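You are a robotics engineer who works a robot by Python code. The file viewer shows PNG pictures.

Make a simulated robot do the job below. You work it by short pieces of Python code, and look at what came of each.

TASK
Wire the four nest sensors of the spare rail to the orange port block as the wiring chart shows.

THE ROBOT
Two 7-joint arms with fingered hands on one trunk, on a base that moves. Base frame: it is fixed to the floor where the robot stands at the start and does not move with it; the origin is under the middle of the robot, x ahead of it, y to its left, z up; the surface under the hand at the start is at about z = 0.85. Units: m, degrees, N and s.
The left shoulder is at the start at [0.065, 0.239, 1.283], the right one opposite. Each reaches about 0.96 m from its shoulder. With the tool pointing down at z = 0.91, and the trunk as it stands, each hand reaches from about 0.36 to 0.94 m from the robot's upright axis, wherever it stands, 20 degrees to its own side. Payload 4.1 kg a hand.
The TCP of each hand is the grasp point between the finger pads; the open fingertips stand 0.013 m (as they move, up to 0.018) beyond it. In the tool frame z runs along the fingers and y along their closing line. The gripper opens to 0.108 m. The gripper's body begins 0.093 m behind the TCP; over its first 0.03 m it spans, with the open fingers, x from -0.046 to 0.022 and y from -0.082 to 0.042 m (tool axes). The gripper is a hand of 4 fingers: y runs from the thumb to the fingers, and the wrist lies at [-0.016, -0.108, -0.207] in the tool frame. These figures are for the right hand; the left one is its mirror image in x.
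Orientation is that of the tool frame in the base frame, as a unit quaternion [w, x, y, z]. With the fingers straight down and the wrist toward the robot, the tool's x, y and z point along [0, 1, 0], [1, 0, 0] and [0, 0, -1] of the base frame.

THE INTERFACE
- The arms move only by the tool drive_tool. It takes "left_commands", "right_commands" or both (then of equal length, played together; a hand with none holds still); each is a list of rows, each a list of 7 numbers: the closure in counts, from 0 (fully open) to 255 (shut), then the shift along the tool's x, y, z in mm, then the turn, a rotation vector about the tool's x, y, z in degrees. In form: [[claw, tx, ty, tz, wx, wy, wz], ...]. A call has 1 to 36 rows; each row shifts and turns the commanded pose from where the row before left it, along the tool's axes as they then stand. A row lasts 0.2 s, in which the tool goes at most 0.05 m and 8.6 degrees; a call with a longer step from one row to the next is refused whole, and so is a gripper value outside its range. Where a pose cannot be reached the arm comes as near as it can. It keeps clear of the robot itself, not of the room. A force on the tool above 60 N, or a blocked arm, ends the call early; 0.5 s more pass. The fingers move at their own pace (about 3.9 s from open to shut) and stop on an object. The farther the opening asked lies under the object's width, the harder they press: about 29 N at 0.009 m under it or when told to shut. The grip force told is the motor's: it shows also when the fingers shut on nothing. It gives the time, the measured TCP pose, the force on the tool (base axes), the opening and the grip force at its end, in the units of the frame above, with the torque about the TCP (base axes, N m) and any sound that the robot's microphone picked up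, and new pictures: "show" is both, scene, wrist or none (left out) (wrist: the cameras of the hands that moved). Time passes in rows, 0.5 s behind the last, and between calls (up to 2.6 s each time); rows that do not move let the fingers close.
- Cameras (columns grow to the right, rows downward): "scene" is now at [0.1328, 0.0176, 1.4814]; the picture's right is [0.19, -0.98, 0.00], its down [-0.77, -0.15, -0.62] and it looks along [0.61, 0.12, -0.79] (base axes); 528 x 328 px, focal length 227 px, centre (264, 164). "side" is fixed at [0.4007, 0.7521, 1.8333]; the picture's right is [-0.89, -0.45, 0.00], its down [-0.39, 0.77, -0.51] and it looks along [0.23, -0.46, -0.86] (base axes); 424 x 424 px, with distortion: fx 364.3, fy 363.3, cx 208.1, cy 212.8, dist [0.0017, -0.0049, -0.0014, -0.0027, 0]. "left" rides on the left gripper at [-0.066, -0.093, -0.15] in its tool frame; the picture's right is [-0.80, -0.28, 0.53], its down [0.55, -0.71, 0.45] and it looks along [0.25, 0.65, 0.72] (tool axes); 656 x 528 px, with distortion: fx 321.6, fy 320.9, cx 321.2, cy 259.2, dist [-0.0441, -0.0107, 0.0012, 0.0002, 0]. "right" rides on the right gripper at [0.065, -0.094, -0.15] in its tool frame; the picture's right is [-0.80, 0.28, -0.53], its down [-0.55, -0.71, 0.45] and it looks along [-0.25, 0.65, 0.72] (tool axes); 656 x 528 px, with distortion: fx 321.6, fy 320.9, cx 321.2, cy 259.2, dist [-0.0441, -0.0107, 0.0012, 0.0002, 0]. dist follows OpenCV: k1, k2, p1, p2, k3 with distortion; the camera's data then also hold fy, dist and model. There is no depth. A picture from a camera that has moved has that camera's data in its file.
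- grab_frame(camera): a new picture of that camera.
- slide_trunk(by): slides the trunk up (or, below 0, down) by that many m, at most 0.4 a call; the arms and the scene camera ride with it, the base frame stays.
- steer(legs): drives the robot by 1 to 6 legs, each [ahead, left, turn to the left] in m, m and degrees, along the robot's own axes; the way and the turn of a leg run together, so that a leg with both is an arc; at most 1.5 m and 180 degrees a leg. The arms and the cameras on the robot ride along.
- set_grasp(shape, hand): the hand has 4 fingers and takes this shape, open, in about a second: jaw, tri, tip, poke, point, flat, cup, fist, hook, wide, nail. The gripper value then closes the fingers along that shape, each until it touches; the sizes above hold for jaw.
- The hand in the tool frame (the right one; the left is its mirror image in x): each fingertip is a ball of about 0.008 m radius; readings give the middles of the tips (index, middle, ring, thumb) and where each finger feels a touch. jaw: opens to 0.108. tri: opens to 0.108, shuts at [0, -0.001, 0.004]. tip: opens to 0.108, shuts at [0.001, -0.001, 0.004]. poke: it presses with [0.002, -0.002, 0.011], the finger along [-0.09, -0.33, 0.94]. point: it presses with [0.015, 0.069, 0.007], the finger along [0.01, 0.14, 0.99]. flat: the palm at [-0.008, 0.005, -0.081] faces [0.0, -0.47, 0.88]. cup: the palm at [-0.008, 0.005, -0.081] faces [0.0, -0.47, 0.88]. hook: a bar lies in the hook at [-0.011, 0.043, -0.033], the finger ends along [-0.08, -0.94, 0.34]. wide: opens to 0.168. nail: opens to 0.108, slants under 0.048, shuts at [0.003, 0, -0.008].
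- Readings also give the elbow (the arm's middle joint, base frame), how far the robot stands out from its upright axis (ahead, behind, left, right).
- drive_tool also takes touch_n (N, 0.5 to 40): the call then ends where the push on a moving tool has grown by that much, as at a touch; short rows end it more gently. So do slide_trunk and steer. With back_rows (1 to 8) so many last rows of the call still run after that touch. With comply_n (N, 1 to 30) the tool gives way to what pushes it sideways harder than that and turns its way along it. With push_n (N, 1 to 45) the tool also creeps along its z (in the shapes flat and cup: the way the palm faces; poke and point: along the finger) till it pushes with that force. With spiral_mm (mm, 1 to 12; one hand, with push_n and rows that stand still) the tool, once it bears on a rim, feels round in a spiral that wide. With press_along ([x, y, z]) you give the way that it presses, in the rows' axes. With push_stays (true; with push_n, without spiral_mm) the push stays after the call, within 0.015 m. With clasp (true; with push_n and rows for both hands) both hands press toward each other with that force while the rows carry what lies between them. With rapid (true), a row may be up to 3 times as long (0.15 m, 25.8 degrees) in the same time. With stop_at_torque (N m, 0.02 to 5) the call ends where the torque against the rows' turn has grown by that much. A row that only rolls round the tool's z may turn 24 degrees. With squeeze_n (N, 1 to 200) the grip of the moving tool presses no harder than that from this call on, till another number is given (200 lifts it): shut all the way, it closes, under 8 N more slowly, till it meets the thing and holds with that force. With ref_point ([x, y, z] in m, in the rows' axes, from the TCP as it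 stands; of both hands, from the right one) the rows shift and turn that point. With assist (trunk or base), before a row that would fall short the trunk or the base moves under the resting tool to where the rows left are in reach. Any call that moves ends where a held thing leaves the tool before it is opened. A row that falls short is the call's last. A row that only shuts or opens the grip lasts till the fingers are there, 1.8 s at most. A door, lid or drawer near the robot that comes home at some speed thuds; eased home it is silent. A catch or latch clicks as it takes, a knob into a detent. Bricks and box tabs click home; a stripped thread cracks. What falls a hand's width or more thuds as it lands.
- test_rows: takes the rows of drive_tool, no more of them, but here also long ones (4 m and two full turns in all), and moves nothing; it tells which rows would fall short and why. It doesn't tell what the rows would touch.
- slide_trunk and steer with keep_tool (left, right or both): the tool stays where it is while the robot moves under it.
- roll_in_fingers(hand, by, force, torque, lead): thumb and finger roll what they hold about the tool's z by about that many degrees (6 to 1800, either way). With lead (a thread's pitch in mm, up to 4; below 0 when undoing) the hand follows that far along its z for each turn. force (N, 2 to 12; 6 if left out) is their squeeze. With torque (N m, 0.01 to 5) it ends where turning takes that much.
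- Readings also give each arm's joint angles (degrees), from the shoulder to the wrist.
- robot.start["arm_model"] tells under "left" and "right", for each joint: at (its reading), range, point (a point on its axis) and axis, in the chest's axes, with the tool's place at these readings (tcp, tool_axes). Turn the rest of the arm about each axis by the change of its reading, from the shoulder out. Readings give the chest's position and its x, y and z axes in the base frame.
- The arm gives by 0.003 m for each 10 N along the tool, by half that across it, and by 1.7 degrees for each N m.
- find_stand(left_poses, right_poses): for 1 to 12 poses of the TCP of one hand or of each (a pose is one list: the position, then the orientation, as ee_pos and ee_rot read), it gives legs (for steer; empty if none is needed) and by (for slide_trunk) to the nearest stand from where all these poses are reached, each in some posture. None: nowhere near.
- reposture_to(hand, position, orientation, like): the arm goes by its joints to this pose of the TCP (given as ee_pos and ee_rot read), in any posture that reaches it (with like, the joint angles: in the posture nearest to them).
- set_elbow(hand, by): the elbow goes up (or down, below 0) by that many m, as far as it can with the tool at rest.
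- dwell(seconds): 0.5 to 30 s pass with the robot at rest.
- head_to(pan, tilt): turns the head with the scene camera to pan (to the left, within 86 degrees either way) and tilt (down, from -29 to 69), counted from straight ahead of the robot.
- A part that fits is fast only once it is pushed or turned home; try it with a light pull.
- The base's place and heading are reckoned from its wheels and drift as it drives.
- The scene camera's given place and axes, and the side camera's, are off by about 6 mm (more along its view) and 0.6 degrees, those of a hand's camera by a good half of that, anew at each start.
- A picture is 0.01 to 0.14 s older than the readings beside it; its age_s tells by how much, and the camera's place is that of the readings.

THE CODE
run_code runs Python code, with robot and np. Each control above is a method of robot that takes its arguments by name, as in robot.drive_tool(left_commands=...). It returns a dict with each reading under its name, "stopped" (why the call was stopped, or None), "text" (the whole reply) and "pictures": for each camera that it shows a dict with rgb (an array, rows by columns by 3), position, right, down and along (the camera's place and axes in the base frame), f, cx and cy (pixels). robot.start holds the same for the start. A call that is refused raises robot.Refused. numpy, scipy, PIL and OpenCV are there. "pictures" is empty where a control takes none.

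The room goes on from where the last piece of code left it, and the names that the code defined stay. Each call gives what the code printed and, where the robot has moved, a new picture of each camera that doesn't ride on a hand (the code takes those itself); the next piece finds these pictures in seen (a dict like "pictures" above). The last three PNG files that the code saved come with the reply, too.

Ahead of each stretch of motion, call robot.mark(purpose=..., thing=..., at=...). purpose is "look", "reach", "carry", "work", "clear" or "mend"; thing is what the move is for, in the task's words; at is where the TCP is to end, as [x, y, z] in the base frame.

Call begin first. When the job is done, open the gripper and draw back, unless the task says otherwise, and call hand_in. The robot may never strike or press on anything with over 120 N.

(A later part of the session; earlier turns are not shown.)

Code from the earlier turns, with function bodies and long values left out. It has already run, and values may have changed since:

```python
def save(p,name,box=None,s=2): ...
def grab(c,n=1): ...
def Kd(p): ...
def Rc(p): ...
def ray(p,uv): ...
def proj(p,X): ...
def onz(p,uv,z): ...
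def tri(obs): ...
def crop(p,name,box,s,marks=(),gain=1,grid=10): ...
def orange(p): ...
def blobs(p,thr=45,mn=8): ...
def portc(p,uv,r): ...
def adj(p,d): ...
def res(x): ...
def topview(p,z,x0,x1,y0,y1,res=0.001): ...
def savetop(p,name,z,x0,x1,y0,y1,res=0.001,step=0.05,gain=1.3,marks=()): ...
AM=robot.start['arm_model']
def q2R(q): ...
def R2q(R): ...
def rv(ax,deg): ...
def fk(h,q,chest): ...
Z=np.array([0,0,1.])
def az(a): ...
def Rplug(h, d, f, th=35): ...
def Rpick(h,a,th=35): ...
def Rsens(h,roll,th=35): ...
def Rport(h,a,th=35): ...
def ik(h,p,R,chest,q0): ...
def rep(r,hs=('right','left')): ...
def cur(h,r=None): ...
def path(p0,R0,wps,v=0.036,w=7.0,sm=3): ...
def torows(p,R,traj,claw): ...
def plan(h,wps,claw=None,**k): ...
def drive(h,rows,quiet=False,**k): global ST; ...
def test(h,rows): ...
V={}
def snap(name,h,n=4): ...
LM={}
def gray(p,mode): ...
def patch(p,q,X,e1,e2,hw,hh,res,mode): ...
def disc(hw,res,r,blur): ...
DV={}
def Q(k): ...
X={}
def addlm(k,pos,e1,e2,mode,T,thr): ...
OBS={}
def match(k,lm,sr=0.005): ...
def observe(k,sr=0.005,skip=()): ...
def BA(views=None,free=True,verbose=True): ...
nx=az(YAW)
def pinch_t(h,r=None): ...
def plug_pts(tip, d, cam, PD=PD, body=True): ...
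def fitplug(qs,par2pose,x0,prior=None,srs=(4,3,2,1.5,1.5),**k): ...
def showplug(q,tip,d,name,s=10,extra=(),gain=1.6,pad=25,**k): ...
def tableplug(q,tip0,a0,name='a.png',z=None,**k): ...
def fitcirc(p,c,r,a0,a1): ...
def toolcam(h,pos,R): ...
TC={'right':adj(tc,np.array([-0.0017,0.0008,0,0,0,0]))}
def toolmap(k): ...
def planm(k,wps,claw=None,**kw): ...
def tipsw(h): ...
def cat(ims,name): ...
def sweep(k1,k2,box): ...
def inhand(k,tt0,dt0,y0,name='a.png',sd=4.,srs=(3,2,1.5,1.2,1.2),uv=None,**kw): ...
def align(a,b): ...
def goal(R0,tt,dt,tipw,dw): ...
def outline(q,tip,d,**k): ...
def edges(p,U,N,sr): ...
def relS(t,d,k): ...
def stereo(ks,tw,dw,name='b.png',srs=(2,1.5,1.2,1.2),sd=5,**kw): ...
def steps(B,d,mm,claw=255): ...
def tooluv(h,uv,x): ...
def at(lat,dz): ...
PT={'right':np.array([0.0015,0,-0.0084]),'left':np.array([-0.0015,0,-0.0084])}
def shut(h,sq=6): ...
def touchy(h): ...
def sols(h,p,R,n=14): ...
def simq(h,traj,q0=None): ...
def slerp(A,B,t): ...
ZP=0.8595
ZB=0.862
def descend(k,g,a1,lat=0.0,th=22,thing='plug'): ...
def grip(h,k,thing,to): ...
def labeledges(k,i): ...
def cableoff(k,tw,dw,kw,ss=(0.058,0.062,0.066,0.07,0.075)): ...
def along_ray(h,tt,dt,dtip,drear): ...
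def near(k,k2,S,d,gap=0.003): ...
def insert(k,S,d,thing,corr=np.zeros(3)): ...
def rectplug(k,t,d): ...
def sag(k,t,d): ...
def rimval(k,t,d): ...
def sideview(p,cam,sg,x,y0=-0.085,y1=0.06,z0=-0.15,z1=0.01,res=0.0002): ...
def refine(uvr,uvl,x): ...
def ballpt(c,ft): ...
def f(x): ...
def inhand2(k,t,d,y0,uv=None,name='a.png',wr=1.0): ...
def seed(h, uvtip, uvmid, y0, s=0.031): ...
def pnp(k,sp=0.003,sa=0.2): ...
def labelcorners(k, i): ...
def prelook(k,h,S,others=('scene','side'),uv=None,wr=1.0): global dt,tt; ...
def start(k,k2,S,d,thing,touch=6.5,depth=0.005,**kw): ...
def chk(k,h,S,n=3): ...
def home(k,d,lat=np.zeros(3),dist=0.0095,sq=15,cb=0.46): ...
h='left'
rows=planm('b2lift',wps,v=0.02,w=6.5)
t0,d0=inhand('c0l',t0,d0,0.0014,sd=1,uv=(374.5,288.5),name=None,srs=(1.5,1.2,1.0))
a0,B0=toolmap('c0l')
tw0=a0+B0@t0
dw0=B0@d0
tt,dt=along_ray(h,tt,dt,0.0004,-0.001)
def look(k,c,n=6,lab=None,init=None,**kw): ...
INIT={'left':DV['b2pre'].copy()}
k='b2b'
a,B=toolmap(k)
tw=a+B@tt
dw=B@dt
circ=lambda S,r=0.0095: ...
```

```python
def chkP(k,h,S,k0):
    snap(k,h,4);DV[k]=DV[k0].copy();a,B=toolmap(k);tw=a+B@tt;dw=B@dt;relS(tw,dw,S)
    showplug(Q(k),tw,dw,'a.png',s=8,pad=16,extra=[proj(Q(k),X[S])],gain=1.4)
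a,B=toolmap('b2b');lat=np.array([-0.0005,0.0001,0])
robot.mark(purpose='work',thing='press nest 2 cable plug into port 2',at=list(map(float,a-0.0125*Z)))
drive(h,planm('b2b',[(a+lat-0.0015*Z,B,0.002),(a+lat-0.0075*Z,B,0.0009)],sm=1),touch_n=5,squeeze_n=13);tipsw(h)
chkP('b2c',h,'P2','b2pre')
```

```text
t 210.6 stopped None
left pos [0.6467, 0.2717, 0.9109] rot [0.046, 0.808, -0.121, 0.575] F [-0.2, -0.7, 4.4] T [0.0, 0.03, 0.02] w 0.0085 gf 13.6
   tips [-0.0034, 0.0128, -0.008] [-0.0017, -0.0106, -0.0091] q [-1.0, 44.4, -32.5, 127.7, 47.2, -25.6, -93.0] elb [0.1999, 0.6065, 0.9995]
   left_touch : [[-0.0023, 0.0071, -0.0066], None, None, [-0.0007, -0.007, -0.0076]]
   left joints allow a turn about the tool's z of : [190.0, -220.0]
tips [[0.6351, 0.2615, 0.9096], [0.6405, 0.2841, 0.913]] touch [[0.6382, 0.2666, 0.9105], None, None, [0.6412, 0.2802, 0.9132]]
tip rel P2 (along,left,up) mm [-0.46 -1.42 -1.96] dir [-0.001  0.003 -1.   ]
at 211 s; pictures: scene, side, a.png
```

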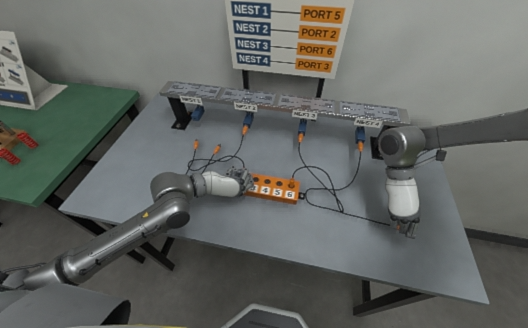

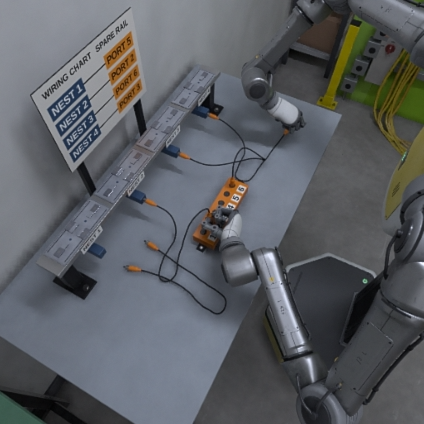

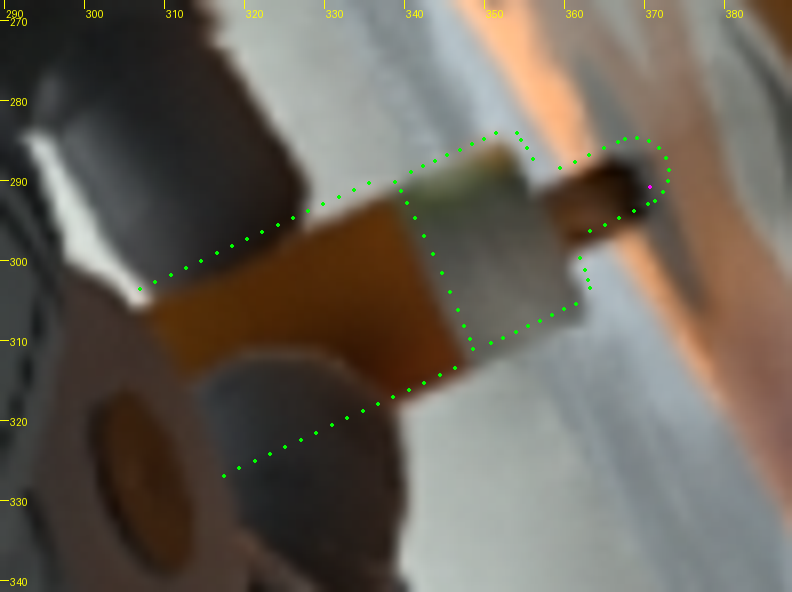

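```python
r=robot.dwell(seconds=0.6);print(r['text'][:900])
ST=r
p=snap('b2c2',h,10);cat([crop(V['b2b'],None,(340,265,395,315),11,gain=1.5),crop(p,None,(340,265,395,315),11,gain=1.5)],'a.png')
```

```text
t: 211.2
left_ee_pos: [0.6467, 0.2717, 0.9109]
left_ee_rot: [0.046, 0.808, -0.121, 0.575]
left_force: [0.1, 0.4, 3.0]
left_mean force: [-0.2, 0.16, 4.32]
left_wrist_torque: [-0.01, 0.04, -0.01]
left_width: 0.0085
left_grip_force: 12.7
left_shape: nail
left_fingertips: [[-0.0034, 0.0128, -0.008], [0.0094, -0.0032, -0.0622], [0.027, -0.0039, -0.0711], [-0.0017, -0.0106, -0.0091]]
left_touch: [[-0.002, 0.0075, -0.0065], -, -, [-0.0003, -0.005, -0.0066]]
left_joint angles: [-1.0, 44.4, -32.5, 127.7, 47.2, -25.6, -93.0]
left_elbow: [0.1999, 0.6065, 0.9995]
right_ee_pos: [0.5663, -0.2039, 0.8867]
right_ee_rot: [-0.142, -0.656, 0.73, -0.125]
right_force: [-0.1, 0.3, 0.3]
right_mean force: [-0.09, -0.34, 0.2]
right_wrist_torque: [0.01, 0.0, 0.0]
right_width: 0.0245
right_grip_force: 0.0
right_shape: nail
right_fingertips: [[0.0024, 0.0214, -0.007], [-0.0105, -0.0044, -0.0511], [-0.027, -0.0064,
at 211 s; pictures: scene, side, a.png
```

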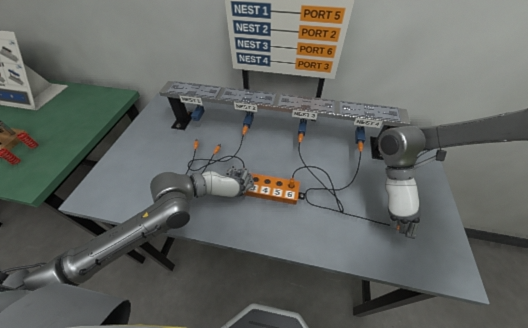

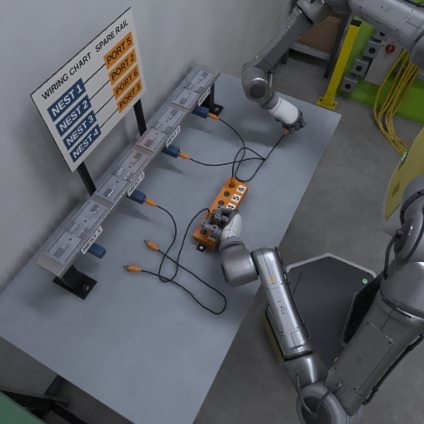

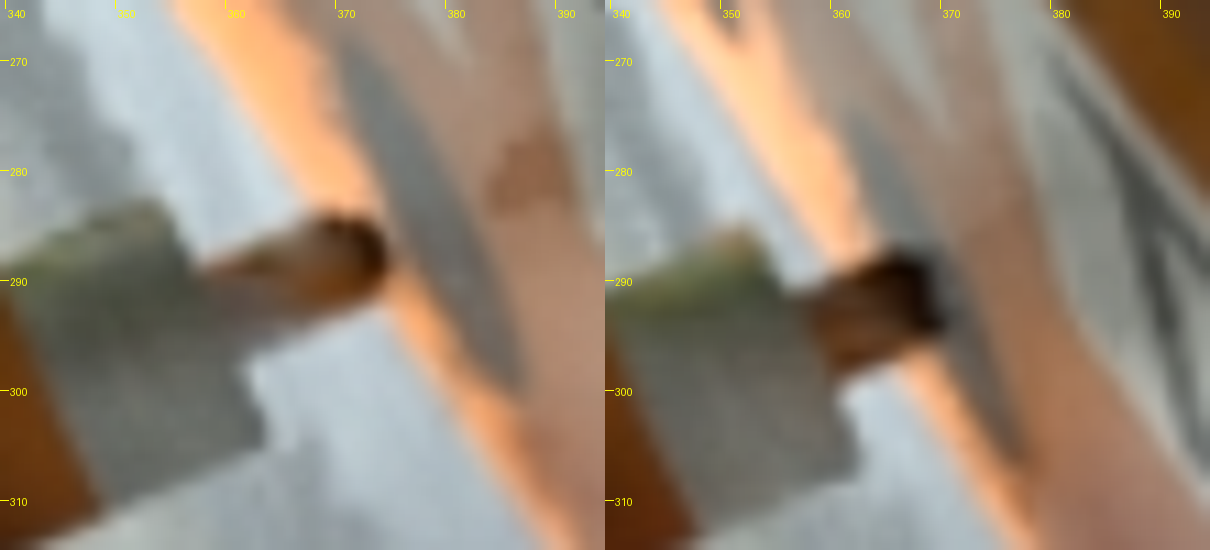

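```python
ok=home('b2c',-Z,np.array([0,-0.0004,0]),dist=0.009,sq=22,cb=0.34);print(ok)
chkP('b2d',h,'P2','b2pre')
```

```text
t 214.1 stopped None
left pos [0.6468, 0.2717, 0.9035] rot [0.047, 0.806, -0.121, 0.578] F [-2.3, 0.8, 10.4] T [-0.01, 0.06, -0.02] w 0.0082 gf 21.6
   tips [-0.0034, 0.0111, -0.008] [-0.0017, -0.0106, -0.0091] q [-0.9, 44.4, -33.3, 126.6, 47.5, -24.2, -93.9] elb [0.1999, 0.6065, 0.9995]
   left_touch : [[-0.002, 0.007, -0.0064], None, None, [0.0006, -0.0063, -0.0058]]
   left joints allow a turn about the tool's z of : [190.0, -230.0]
   heard : snap
tips [[0.6356, 0.2632, 0.9022], [0.6406, 0.2841, 0.9056]] touch [[0.6386, 0.2666, 0.9033], None, None, [0.6432, 0.279, 0.9064]]
t 216.0 stopped None
left pos [0.6469, 0.2721, 0.904] rot [0.047, 0.807, -0.122, 0.576] F [-2.3, 0.2, 0.3] T [-0.02, 0.01, -0.01] w 0.0086 gf 22.4
   tips [-0.0034, 0.0111, -0.008] [-0.0017, -0.0106, -0.0091] q [-0.9, 44.5, -33.2, 126.8, 47.4, -24.5, -93.5] elb [0.1999, 0.6065, 0.9995]
   left_mean force : [-2.36, -0.1, 0.28]
   left_touch : [[-0.002, 0.0069, -0.0072], None, None, [0.0008, -0.0071, -0.0061]]
   right_mean force : [-0.05, 0.01, 0.32]
   left joints allow a turn about the tool's z of : [190.0, -230.0]
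True
tip rel P2 (along,left,up) mm [ 0.34 -1.08 -9.07] dir [ 0.  0. -1.]
at 216 s; pictures: scene, side, a.png
```

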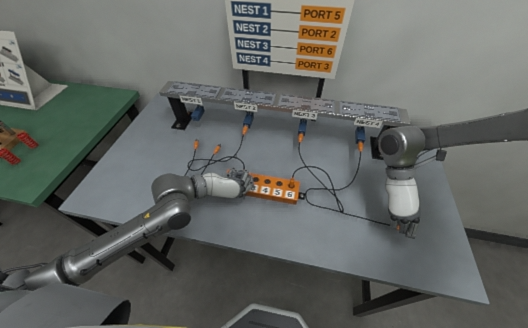

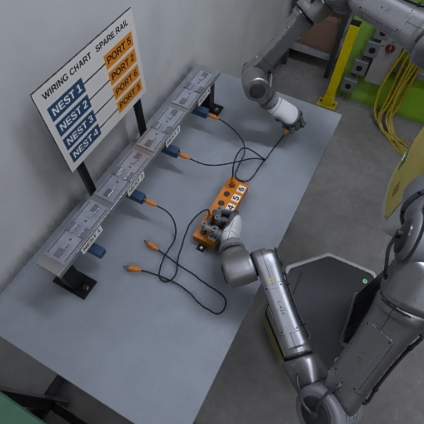

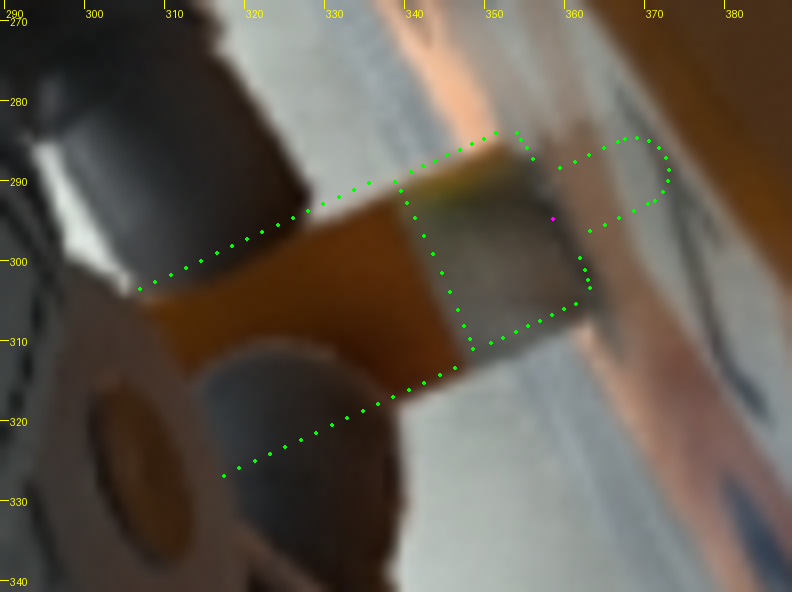

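```python
a,B=cur(h);drive(h,steps(B,Z,[0.8,0.6,0,0,0]));chkP('b2e',h,'P2','b2pre')
LM['P2']['thr']=2
look('s9','scene',8);look('d9','side',8)
cat([savetop(Q('s9'),None,0.857,0.45,0.9,0.2,0.7,0.0007),savetop(Q('d9'),None,0.857,0.45,0.9,0.2,0.7,0.0007)],'b.png')
```

```text
t 217.5 stopped None
left pos [0.6471, 0.2723, 0.9053] rot [0.047, 0.807, -0.122, 0.576] F [-2.8, -0.7, -5.3] T [-0.03, 0.01, 0.03] w 0.0076 gf 21.9
   tips [-0.0034, 0.0111, -0.008] [-0.0017, -0.0106, -0.0091] q [-1.0, 44.5, -33.2, 126.9, 47.4, -24.5, -93.4] elb [0.1999, 0.6065, 0.9995]
   left_mean force : [-2.07, 0.0, -4.46]
   left_touch : [[-0.0021, 0.0074, -0.0068], None, None, [-0.0001, -0.0048, -0.0058]]
   right_mean force : [-0.2, 0.03, -0.23]
   left joints allow a turn about the tool's z of : [190.0, -230.0]
tip rel P2 (along,left,up) mm [ 0.64 -0.78 -8.47] dir [ 0. -0. -1.]
at 217 s; pictures: scene, side, a.png, b.png
```

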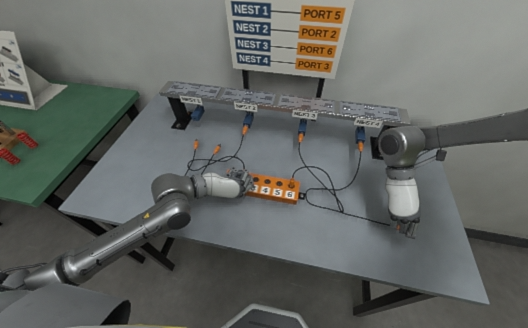

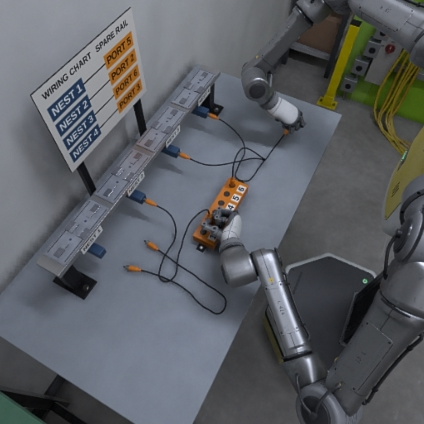

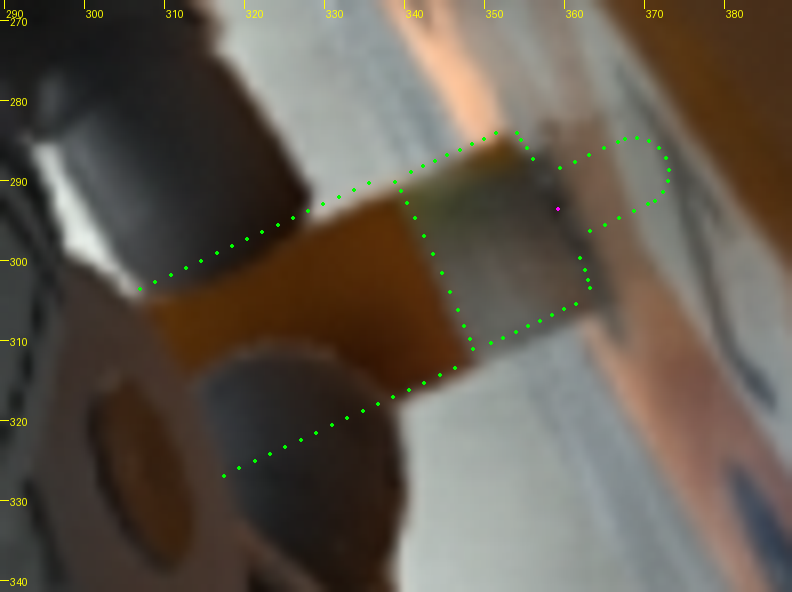

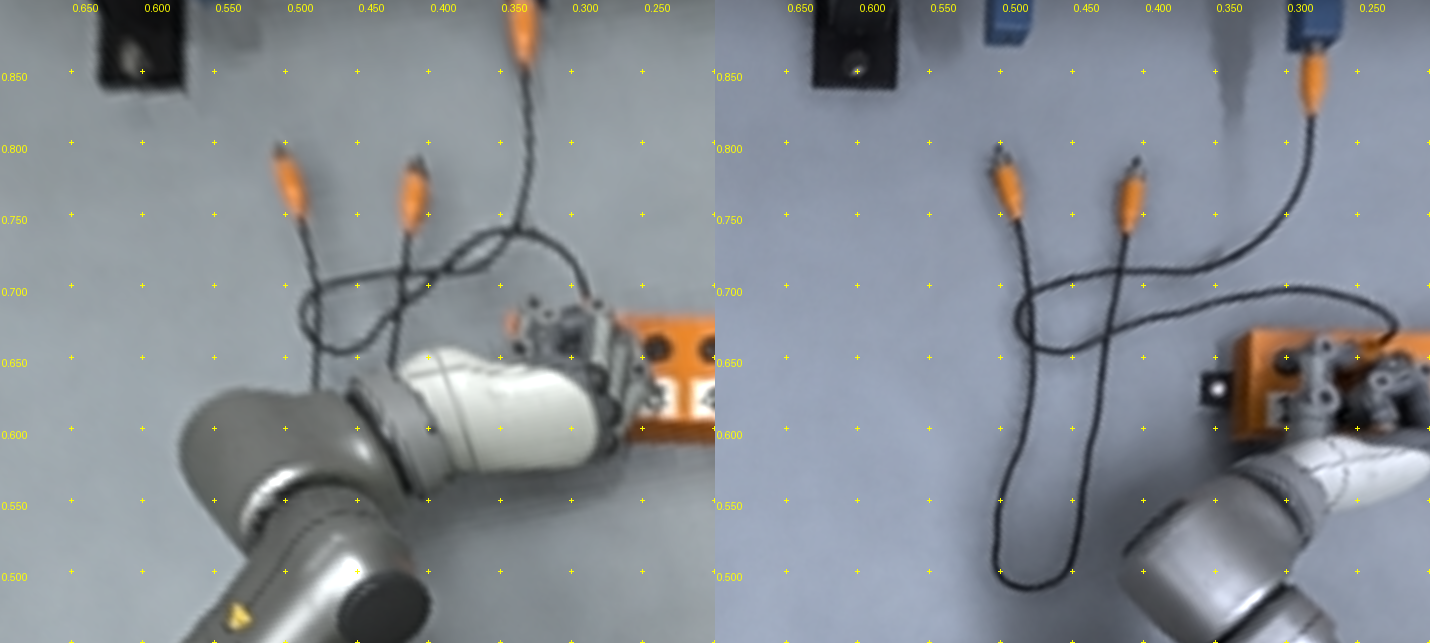

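```python
for n in V:
    if V[n]['h']=='left' and 'st' in V[n] and V[n]['st'] and 'left_ee_pos' in V[n]['st']: print(n,V[n]['st']['left_ee_pos'],V[n]['st']['left_ee_rot'],V[n]['st']['left_joint angles'])
crop(V['s9'],'a.png',(180,125,270,190),11,gain=1.2);crop(V['d9'],'b.png',(115,195,235,320),8,gain=1.2)
```

```text
c1gripL [0.5449, 0.626, 1.2781] [0.0, 0.706, 0.708, -0.002] [-14.4, 88.0, 50.5, 127.0, 91.2, -88.9, 32.4]
s3preL [0.5454, 0.6262, 1.278] [0.0, 0.706, 0.708, -0.002] [-14.4, 87.8, 50.6, 127.1, 91.2, -89.0, 32.4]
s3bL [0.5453, 0.6261, 1.2781] [0.0, 0.706, 0.708, -0.002] [-14.4, 87.8, 50.7, 127.1, 91.2, -89.0, 32.4]
s3cL [0.5457, 0.626, 1.278] [0.0, 0.706, 0.708, -0.002] [-14.4, 87.8, 50.6, 127.1, 91.2, -89.0, 32.4]
s3dO [0.5455, 0.6268, 1.2783] [0.0, 0.706, 0.708, -0.002] [-14.4, 87.9, 50.5, 127.0, 91.1, -88.9, 32.4]
s3eO [0.5454, 0.6268, 1.2784] [0.0, 0.706, 0.708, -0.002] [-14.4, 87.9, 50.5, 127.0, 91.1, -88.8, 32.4]
s3fL [0.5465, 0.6268, 1.2778] [0.0, 0.706, 0.708, -0.002] [-14.4, 87.8, 50.7, 127.1, 91.2, -89.0, 32.4]
c2preL [0.5463, 0.6268, 1.278] [0.0, 0.706, 0.708, -0.002] [-14.4, 87.9, 50.6, 127.1, 91.2, -89.0, 32.5]
l3 [0.5463, 0.6267, 1.2764] [0.0, 0.706, 0.709, -0.001] [-14.5, 87.7, 50.6, 127.0, 91.1, -89.0, 32.2]
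b1pre [0.5859, 0.4874, 0.8902] [0.066, 0.916, 0.354, -0.175] [5.7, 61.5, -10.7, 108.8, 95.3, -69.1, -22.3]
b1down [0.5922, 0.4846, 0.8515] [0.068, 0.913, 0.361, -0.178] [6.3, 58.1, -13.5, 104.6, 92.7, -67.5, -24.8]
b1grip [0.5916, 0.483, 0.8501] [0.068, 0.913, 0.361, -0.178] [6.2, 58.0, -13.5, 104.5, 92.7, -67.4, -24.9]
b1lift [0.5926, 0.4825, 0.8806] [0.068, 0.913, 0.361, -0.178] [6.3, 60.4, -11.6, 107.7, 94.3, -68.5, -21.8]
s2a [0.7911, 0.3101, 0.9168] [0.197, -0.018, 0.901, -0.385] [26.8, 24.0, -19.8, 103.9, 29.2, -95.0, 132.7]
s2a2 [0.7911, 0.3101, 0.9168] [0.197, -0.018, 0.901, -0.385] [26.8, 24.0, -19.8, 103.9, 29.2, -95.0, 132.7]
s2b [0.8052, 0.3079, 0.9167] [0.185, -0.06, 0.907, -0.374] [30.0, 22.4, -19.9, 99.7, 28.8, -97.9, 136.0]
s2c [0.8113, 0.3087, 0.9171] [0.18, -0.061, 0.907, -0.376] [31.2, 22.3, -19.6, 97.7, 29.6, -97.8, 135.4]
s2d [0.8201, 0.3102, 0.9153] [0.178, -0.062, 0.907, -0.375] [32.3, 22.1, -19.5, 95.5, 29.8, -97.1, 134.8]
s2e [0.824, 0.3094, 0.9174] [0.181, -0.062, 0.907, -0.376] [32.5, 22.8, -20.2, 96.0, 30.4, -96.8, 135.5]
b2pre [0.6455, 0.2726, 0.9338] [0.043, 0.817, -0.125, 0.562] [0.0, 45.0, -30.5, 131.1, 45.9, -30.9, -88.0]
b2down [0.4476, 0.4438, 0.8518] [-0.001, 0.982, 0.011, -0.189] [6.4, 67.8, -27.3, 119.7, 102.2, -76.2, -49.3]
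b2grip [0.4495, 0.4437, 0.8502] [-0.001, 0.982, 0.011, -0.189] [6.4, 67.6, -27.4, 119.5, 102.1, -76.2, -49.4]
b2lift [0.4493, 0.444, 0.8813] [-0.002, 0.982, 0.011, -0.189] [6.8, 70.4, -24.9, 122.6, 105.1, -76.7, -47.0]
c0l [0.4493, 0.444, 0.8813] [-0.002, 0.982, 0.011, -0.189] [6.8, 70.4, -24.9, 122.6, 105.1, -76.7, -47.0]
b2pre0 [0.6455, 0.2726, 0.9338] [0.043, 0.817, -0.125, 0.562] [0.0, 45.0, -30.5, 131.1, 45.9, -30.9, -88.0]
b2b [0.6472, 0.273, 0.9169] [0.045, 0.809, -0.12, 0.574] [-0.9, 44.5, -31.9, 128.5, 47.1, -26.5, -92.3]
b2c [0.6467, 0.2717, 0.9109] [0.046, 0.808, -0.121, 0.575] [-1.0, 44.4, -32.5, 127.7, 47.2, -25.6, -93.0]
b2c2 [0.6467, 0.2717, 0.9109] [0.046, 0.808, -0.121, 0.575] [-1.0, 44.4, -32.5, 127.7, 47.2, -25.6, -93.0]
b2d [0.6469, 0.2721, 0.904] [0.047, 0.807, -0.122, 0.576] [-0.9, 44.5, -33.2, 126.8, 47.4, -24.5, -93.5]
b2e [0.6471, 0.2723, 0.9053] [0.047, 0.807, -0.122, 0.576] [-1.0, 44.5, -33.2, 126.9, 47.4, -24.5, -93.4]
at 217 s; pictures: a.png, b.png
```

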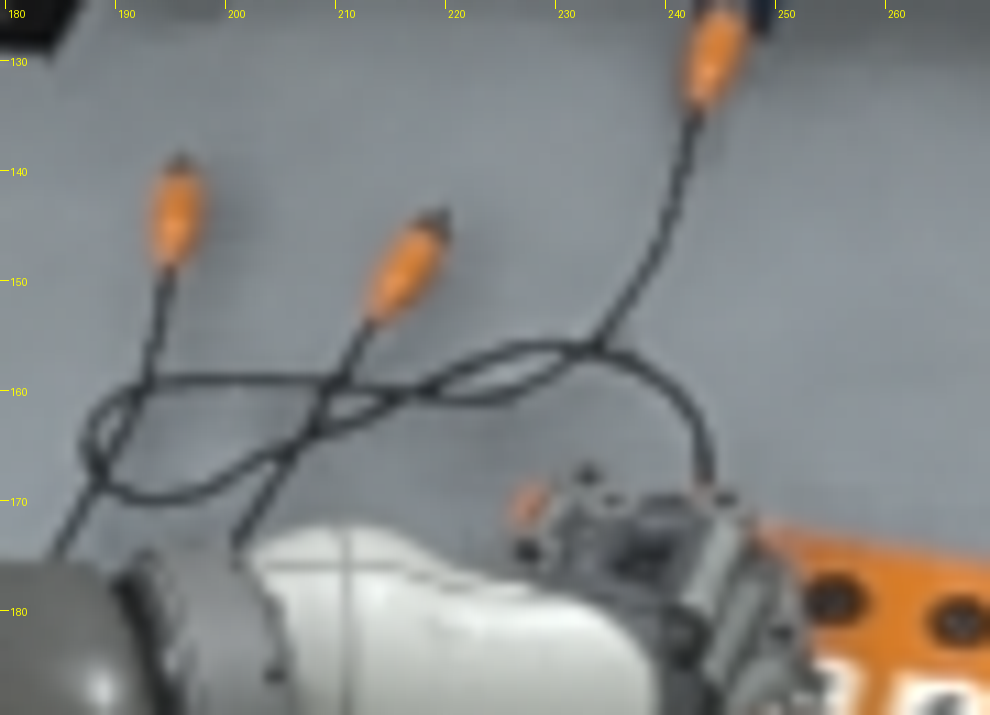

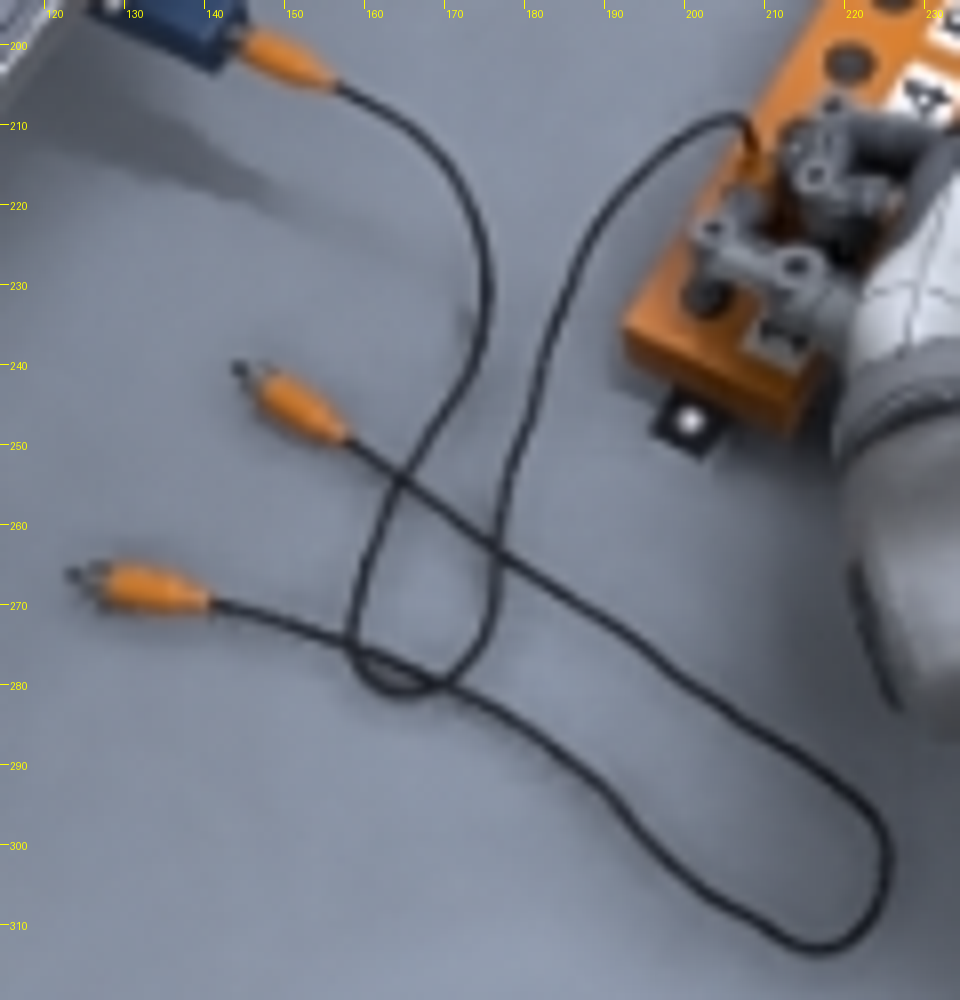

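```python
def curve3(k1,u1,k2,u2):
    u2=np.array(u2,float);s=np.r_[0,np.cumsum(np.linalg.norm(np.diff(u2,axis=0),axis=1))];ss=np.arange(0,s[-1],0.25);U=np.c_[np.interp(ss,s,u2[:,0]),np.interp(ss,s,u2[:,1])]
    R2=[ray(Q(k2),u) for u in U];out=[]
    for u in u1:
        o,v=ray(Q(k1),u);best=None
        for o2,v2 in R2:
            t=np.linalg.lstsq(np.c_[v,-v2],o2-o,rcond=None)[0];p1=o+v*t[0];e=np.linalg.norm(p1-o2-v2*t[1])
            if 0.84<p1[2]<1.08 and(best is None or e<best[0]):best=(e,p1)
        out.append(best[1]);print(u,best[1].round(3),round(best[0]*1000,1))
    return np.array(out)
archB=curve3('s9',[(243.5,168),(243,163),(240,159),(235,156.5),(229,156),(223,157.5),(217,160),(210,163),(203,166.5),(198,169),(193,170)],'d9',[(208.5,213),(208,210),(205,208.8),(200,211),(193,217),(187,224),(183,233),(180,245),(177,256),(175.5,268),(174,275),(170,279)])
for nm,(s1,s2,d1,d2) in {'A1':((196,139),(195,148.5),(123.5,266.3),(140.5,269.7)),'A2':((219.7,143.7),(213.6,153.5),(144,240.3),(158,249.5))}.items():
    t1=(onz(Q('s9'),s1,ZP)+onz(Q('d9'),d1,ZP))/2;t2=(onz(Q('s9'),s2,ZP)+onz(Q('d9'),d2,ZP))/2;dd=t1-t2;aa=np.degrees(np.arctan2(dd[1],dd[0]))
    print(nm,t1.round(4),t2.round(4),aa,np.linalg.norm(dd),(t2+0.024*az(aa)).round(4))
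```

```text
(243.5, 168) [0.642 0.272 0.929] 0.3
(243, 163) [0.683 0.286 0.899] 0.0
(240, 159) [0.657 0.284 0.951] 0.0
(235, 156.5) [0.665 0.303 0.95 ] 0.0
(229, 156) [0.626 0.304 0.997] 0.1
(223, 157.5) [0.68  0.351 0.917] 0.1
(217, 160) [0.677 0.373 0.903] 0.1
(210, 163) [0.673 0.399 0.886] 0.1
(203, 166.5) [0.666 0.425 0.869] 0.1
(198, 169) [0.66  0.444 0.858] 0.1
(193, 170) [0.659 0.464 0.849] 0.0
A1 [0.7951 0.503  0.8595] [0.7472 0.4891 0.8595] 16.144252818216867 0.04987084835503688 [0.7703 0.4958 0.8595]
A2 [0.7876 0.406  0.8595] [0.736  0.4129 0.8595] -7.624688674578255 0.05208776912057896 [0.7598 0.4097 0.8595]
at 217 s; pictures: none, as the robot has not moved
```

```python
print(AM['left']['range'])
a,B=toolmap('b2e');a=a-0.0012*Z
R=Rpick(h,16,22);tp=np.array([0.7695,0.4955,ZB])-R@PT[h]+0.035*Z
Rm=Rpick(h,-70,22)
f=az(-15)
wps=[(a-0.028*f+0.012*Z,B,0.012),(np.array([0.61,0.33,0.99]),slerp(B,Rm,0.4)),(np.array([0.66,0.43,1.0]),Rm),(np.array([0.755,0.49,0.945]),Rpick(h,6,22)),(tp,R,0.016)]
tr=path(a,B,wps,v=0.03,w=7.8);print(len(tr))
for n in (8,14,20,26,len(tr)): simq(h,tr[:n])
rows=torows(a,B,tr,196);test(h,rows)
sols(h,tp,R)
for roll in (0,20,45):
    tp1,R1=goal(Rsens(h,roll,22),tt,dt,X['S1']+0.009*nx,nx);print(roll,tp1.round(3));sols(h,tp1,R1)
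```

```text
[[-66.0, 170.0], [-23.0, 147.0], [-147.0, 147.0], [2.0, 144.0], [-164.0, 164.0], [-115.0, 115.0], [-172.0, 172.0]]
38
   q [-12.  30. -17. 138.  36. -40. -66.] elb,wr [[0.13, 0.53, 0.95], [0.43, 0.42, 1.05]] min elbow z 0.95
   q [ -6.   9.  -4. 143.  20. -69. -27.] elb,wr [[0.17, 0.41, 0.91], [0.44, 0.42, 1.12]] min elbow z 0.91
   q [ 10.   2.  10. 136.  12. -96.   7.] elb,wr [[0.28, 0.36, 0.91], [0.49, 0.45, 1.17]] min elbow z 0.9
   q [ 20.  -4.  15. 123. -13. -98.  35.] elb,wr [[0.34, 0.32, 0.93], [0.55, 0.44, 1.17]] min elbow z 0.9
   q [ 32.  -8.  19.  78. -54. -90. 100.] elb,wr [[0.41, 0.28, 0.98], [0.71, 0.37, 1.07]] min elbow z 0.9
Traceback (most recent call last):
  File "code95", line 9, in <module>
    rows=torows(a,B,tr,196);test(h,rows)
                            ~~~~^^^^^^^^
  File "code9", line 35, in test
    t=robot.test_rows(**{h+'_commands':rows})['text']; print(len(rows),'rows:',t); return t
      ~~~~~~~~~~~~~~~^^^^^^^^^^^^^^^^^^^^^^^^
Refused: the rows must be a list of 1 to 36 entries
at 217 s; pictures: none, as the robot has not moved
```

```python
wps=[(a-0.028*f+0.012*Z,B,0.014),(np.array([0.61,0.34,0.99]),slerp(B,Rm,0.4)),(np.array([0.67,0.44,1.0]),Rm),(np.array([0.755,0.49,0.945]),Rpick(h,0,22)),(tp,R,0.018)]
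tr=path(a,B,wps,v=0.03,w=8.2);print(len(tr))
rows=torows(a,B,tr,196);test(h,rows)
sols(h,tp,R)
for roll in (0,20,45):
    tp1,R1=goal(Rsens(h,roll,22),tt,dt,X['S1']+0.009*nx,nx);print(roll,tp1.round(3),'cam',(tp1+R1@TC[h]['position']).round(3));sols(h,tp1,R1)
print(V['s2e']['st']['left_elbow'])
```

```text
35
35 rows: every row is in reach
left fingertips at the last pose, as now bent (base frame): [[0.771, 0.505, 0.897], [0.744, 0.483, 0.944], [0.725, 0.477, 0.944], [0.775, 0.484, 0.898]]
    [101, -12, 146, 99, 66, 14, -110] margin 0 elb [0.54 0.17 1.3 ] wr [0.71 0.37 1.07]
    [80, 50, -107, 77, -116, 80, -13] margin 34 elb [0.53 0.54 1.29] wr [0.71 0.37 1.07]
    [51, 50, -56, 82, -147, 103, -31] margin 11 elb [0.47 0.58 1.16] wr [0.71 0.37 1.07]
    [33, -10, 22, 77, -57, -88, 99] margin 12 elb [0.41 0.27 0.98] wr [0.71 0.37 1.07]
    [31, 28, -31, 87, -2, -113, 137] margin 2 elb [0.41 0.5  1.01] wr [0.71 0.37 1.07]
    [27, 4, 15, 96, 138, 102, -91] margin 12 elb [0.39 0.37 0.96] wr [0.71 0.37 1.07]
0 [0.821 0.511 0.917] cam [0.82  0.419 1.075]
    [84, 54, -111, 76, -118, 66, -33] margin 35 elb [0.52 0.55 1.33] wr [0.73 0.41 1.11]
    [55, 55, -59, 80, -145, 88, -52] margin 19 elb [0.47 0.6  1.2 ] wr [0.73 0.41 1.11]
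    [33, 3, 9, 79, -34, -89, 85] margin 26 elb [0.42 0.36 0.98] wr [0.73 0.41 1.11]
    [80, -22, 112, 98, 116, 38, -157] margin 0 elb [0.51 0.15 1.17] wr [0.73 0.41 1.11]
    [31, 27, -21, 85, -5, -99, 109] margin 16 elb [0.41 0.49 1.01] wr [0.73 0.41 1.11]
20 [0.821 0.509 0.918] cam [0.822 0.477 1.097]
    [39, 53, -46, 93, 40, -84, 135] margin 30 elb [0.42 0.62 1.13] wr [0.73 0.48 1.13]
    [36, 6, 17, 81, -15, -96, 83] margin 19 elb [0.44 0.37 1.  ] wr [0.73 0.48 1.13]
    [81, -14, 115, 96, 122, 57, -163] margin 9 elb [0.54 0.2  1.19] wr [0.73 0.48 1.13]
    [51, 60, -53, 75, -126, 74, -58] margin 37 elb [0.44 0.63 1.2 ] wr [0.73 0.48 1.13]
    [53, -12, 71, 94, 137, 82, -142] margin 11 elb [0.48 0.26 1.05] wr [0.73 0.48 1.13]
    [67, 64, -82, 74, -112, 61, -51] margin 51 elb [0.46 0.62 1.27] wr [0.73 0.48 1.13]
45 [0.821 0.508 0.919] cam [0.823 0.554 1.096]
    [75, -1, 100, 67, -53, -81, 43] margin 22 elb [0.56 0.29 1.18] wr [0.73 0.57 1.13]
    [55, 68, -73, 89, 79, -50, 134] margin 38 elb [0.42 0.66 1.24] wr [0.73 0.57 1.13]
    [69, -4, 102, 86, 134, 88, -154] margin 17 elb [0.54 0.29 1.14] wr [0.73 0.57 1.13]
    [46, 63, -51, 64, -95, 60, -76] margin 54 elb [0.41 0.65 1.19] wr [0.73 0.57 1.13]
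    [54, 0, 59, 72, -22, -98, 61] margin 17 elb [0.51 0.32 1.07] wr [0.73 0.57 1.13]
    [53, -1, 76, 83, 153, 99, -139] margin 11 elb [0.5  0.33 1.06] wr [0.73 0.57 1.13]
[0.4218, 0.4674, 1.0006]
at 217 s; pictures: scene, side
```

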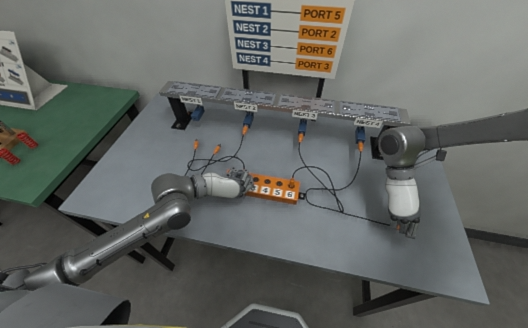

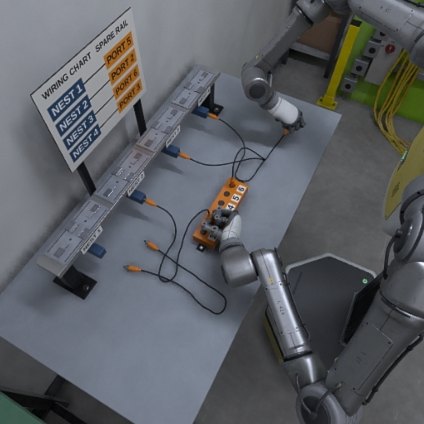

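```python
test(h,rows+steps(R,-Z,[41],196))
robot.mark(purpose='clear',thing='plug in port 2',at=list(map(float,a-0.028*f+0.012*Z)))
drive(h,steps(B,-Z,[1.2])+[[203,0,0,0,0,0,0]])
for r_ in rows[:4]: r_[0]=203
robot.mark(purpose='reach',thing='plug of the cable for nest 1',at=list(map(float,tp)))
drive(h,rows)
INIT['left']=None
p=look('a1pre',h);crop(p,'c.png',(0,0,656,528),2,grid=50,gain=1.4)
```

```text
36 rows: every row is in reach
left fingertips at the last pose, as now bent (base frame): [[0.771, 0.505, 0.856], [0.744, 0.483, 0.903], [0.725, 0.477, 0.903], [0.775, 0.484, 0.857]]
t 219.2 stopped None
left pos [0.6466, 0.2727, 0.903] rot [0.047, 0.807, -0.122, 0.576] F [1.1, -0.7, 0.1] T [0.0, 0.05, 0.0] w 0.0216 gf 0.1
   tips [-0.0016, 0.0188, -0.0069] [0.0004, -0.0191, -0.0093] q [-0.9, 44.5, -33.3, 126.8, 47.3, -24.4, -93.6] elb [0.1999, 0.6065, 0.9995]
   left joints allow a turn about the tool's z of : [190.0, -230.0]
t 227.0 stopped None
left pos [0.7747, 0.4942, 0.8883] rot [0.191, -0.135, 0.972, 0.024] F [0.1, -0.1, 0.0] T [-0.04, 0.03, 0.02] w 0.0232 gf 0.0
   tips [-0.0018, 0.0191, -0.0067] [0.0004, -0.0191, -0.0093] q [28.2, 5.6, -2.4, 81.1, -34.9, -102.3, 111.7] elb [0.3957, 0.3708, 0.9638]
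   left joints allow a turn about the tool's z of : [160.0, -100.0]
a1pre [-1.6  0.7 -0.8] [-0.02  0.02  0.02] ['LA1', 'LB1'] rms 0.01
a1pre [-1.6  0.7 -0.7] [-0.05  0.01  0.  ] ['LA1', 'LB1'] rms 0.02
at 227 s; pictures: scene, side, c.png
```

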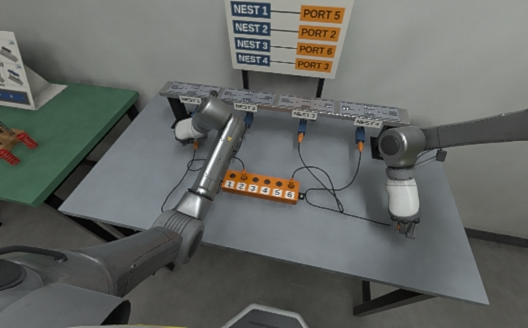

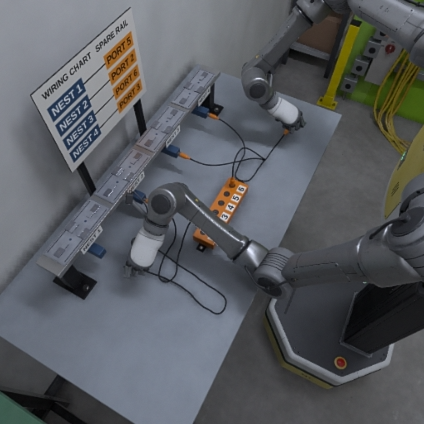

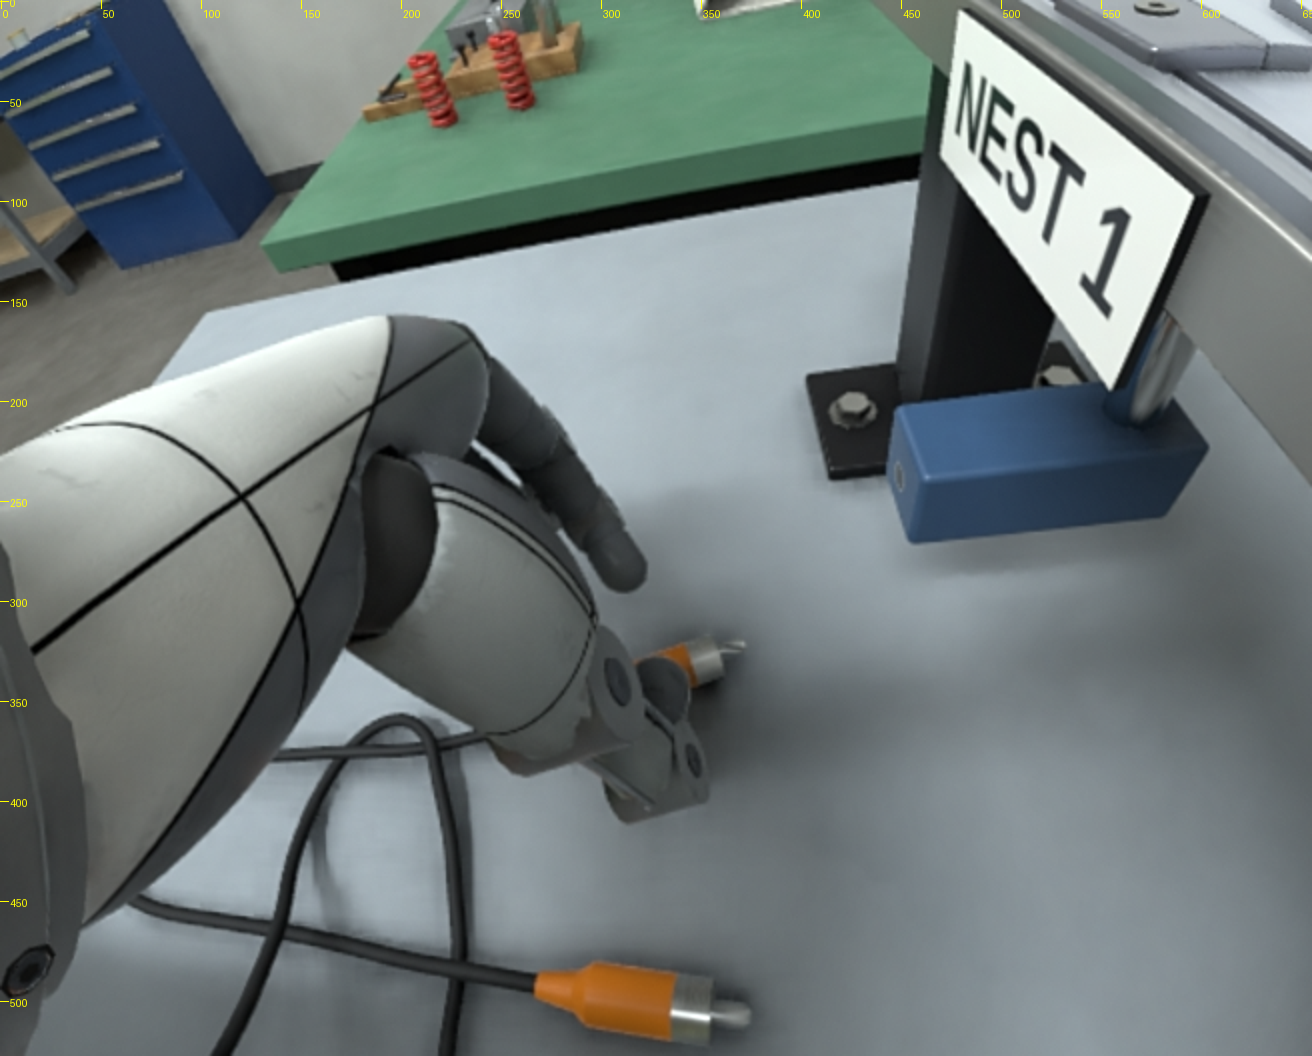

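```python
k='a1pre';labelcorners(k,1);pnp(k);print((toolmap(k)[0]-cur(h)[0])*1000,proj(Q(k),X['S1']))
tip,a1=tableplug(Q(k),onz(Q(k),(372,322),ZP),16,'a.png',srs=(1.5,1.2,1.0),body=False)
tip2,a2=tableplug(Q(k),onz(Q(k),(375,507),ZP),-7,'b.png',srs=(2,1.5,1.2,1.0))
crop(V[k],'c.png',(130,300,400,400),5,gain=1.7,marks=[proj(Q(k),tip-s_*az(a1)) for s_ in(0,0.031,0.055,0.07,0.08)])
```

```text
a1pre [-1.4  0.6 -0.3] [-0.12 -0.   -0.01] ['LA1', 'LB1', 'E1l', 'E1r'] rms 0.04
[-1.05019382 -0.68586888  2.29331793] [449.67769658 238.66380908]
plug tip [0.7982 0.5025 0.8595] az 14.0 rms 0.16
plug tip [0.7886 0.4053 0.8595] az -9.2 rms 0.24
at 227 s; pictures: a.png, b.png, c.png
```

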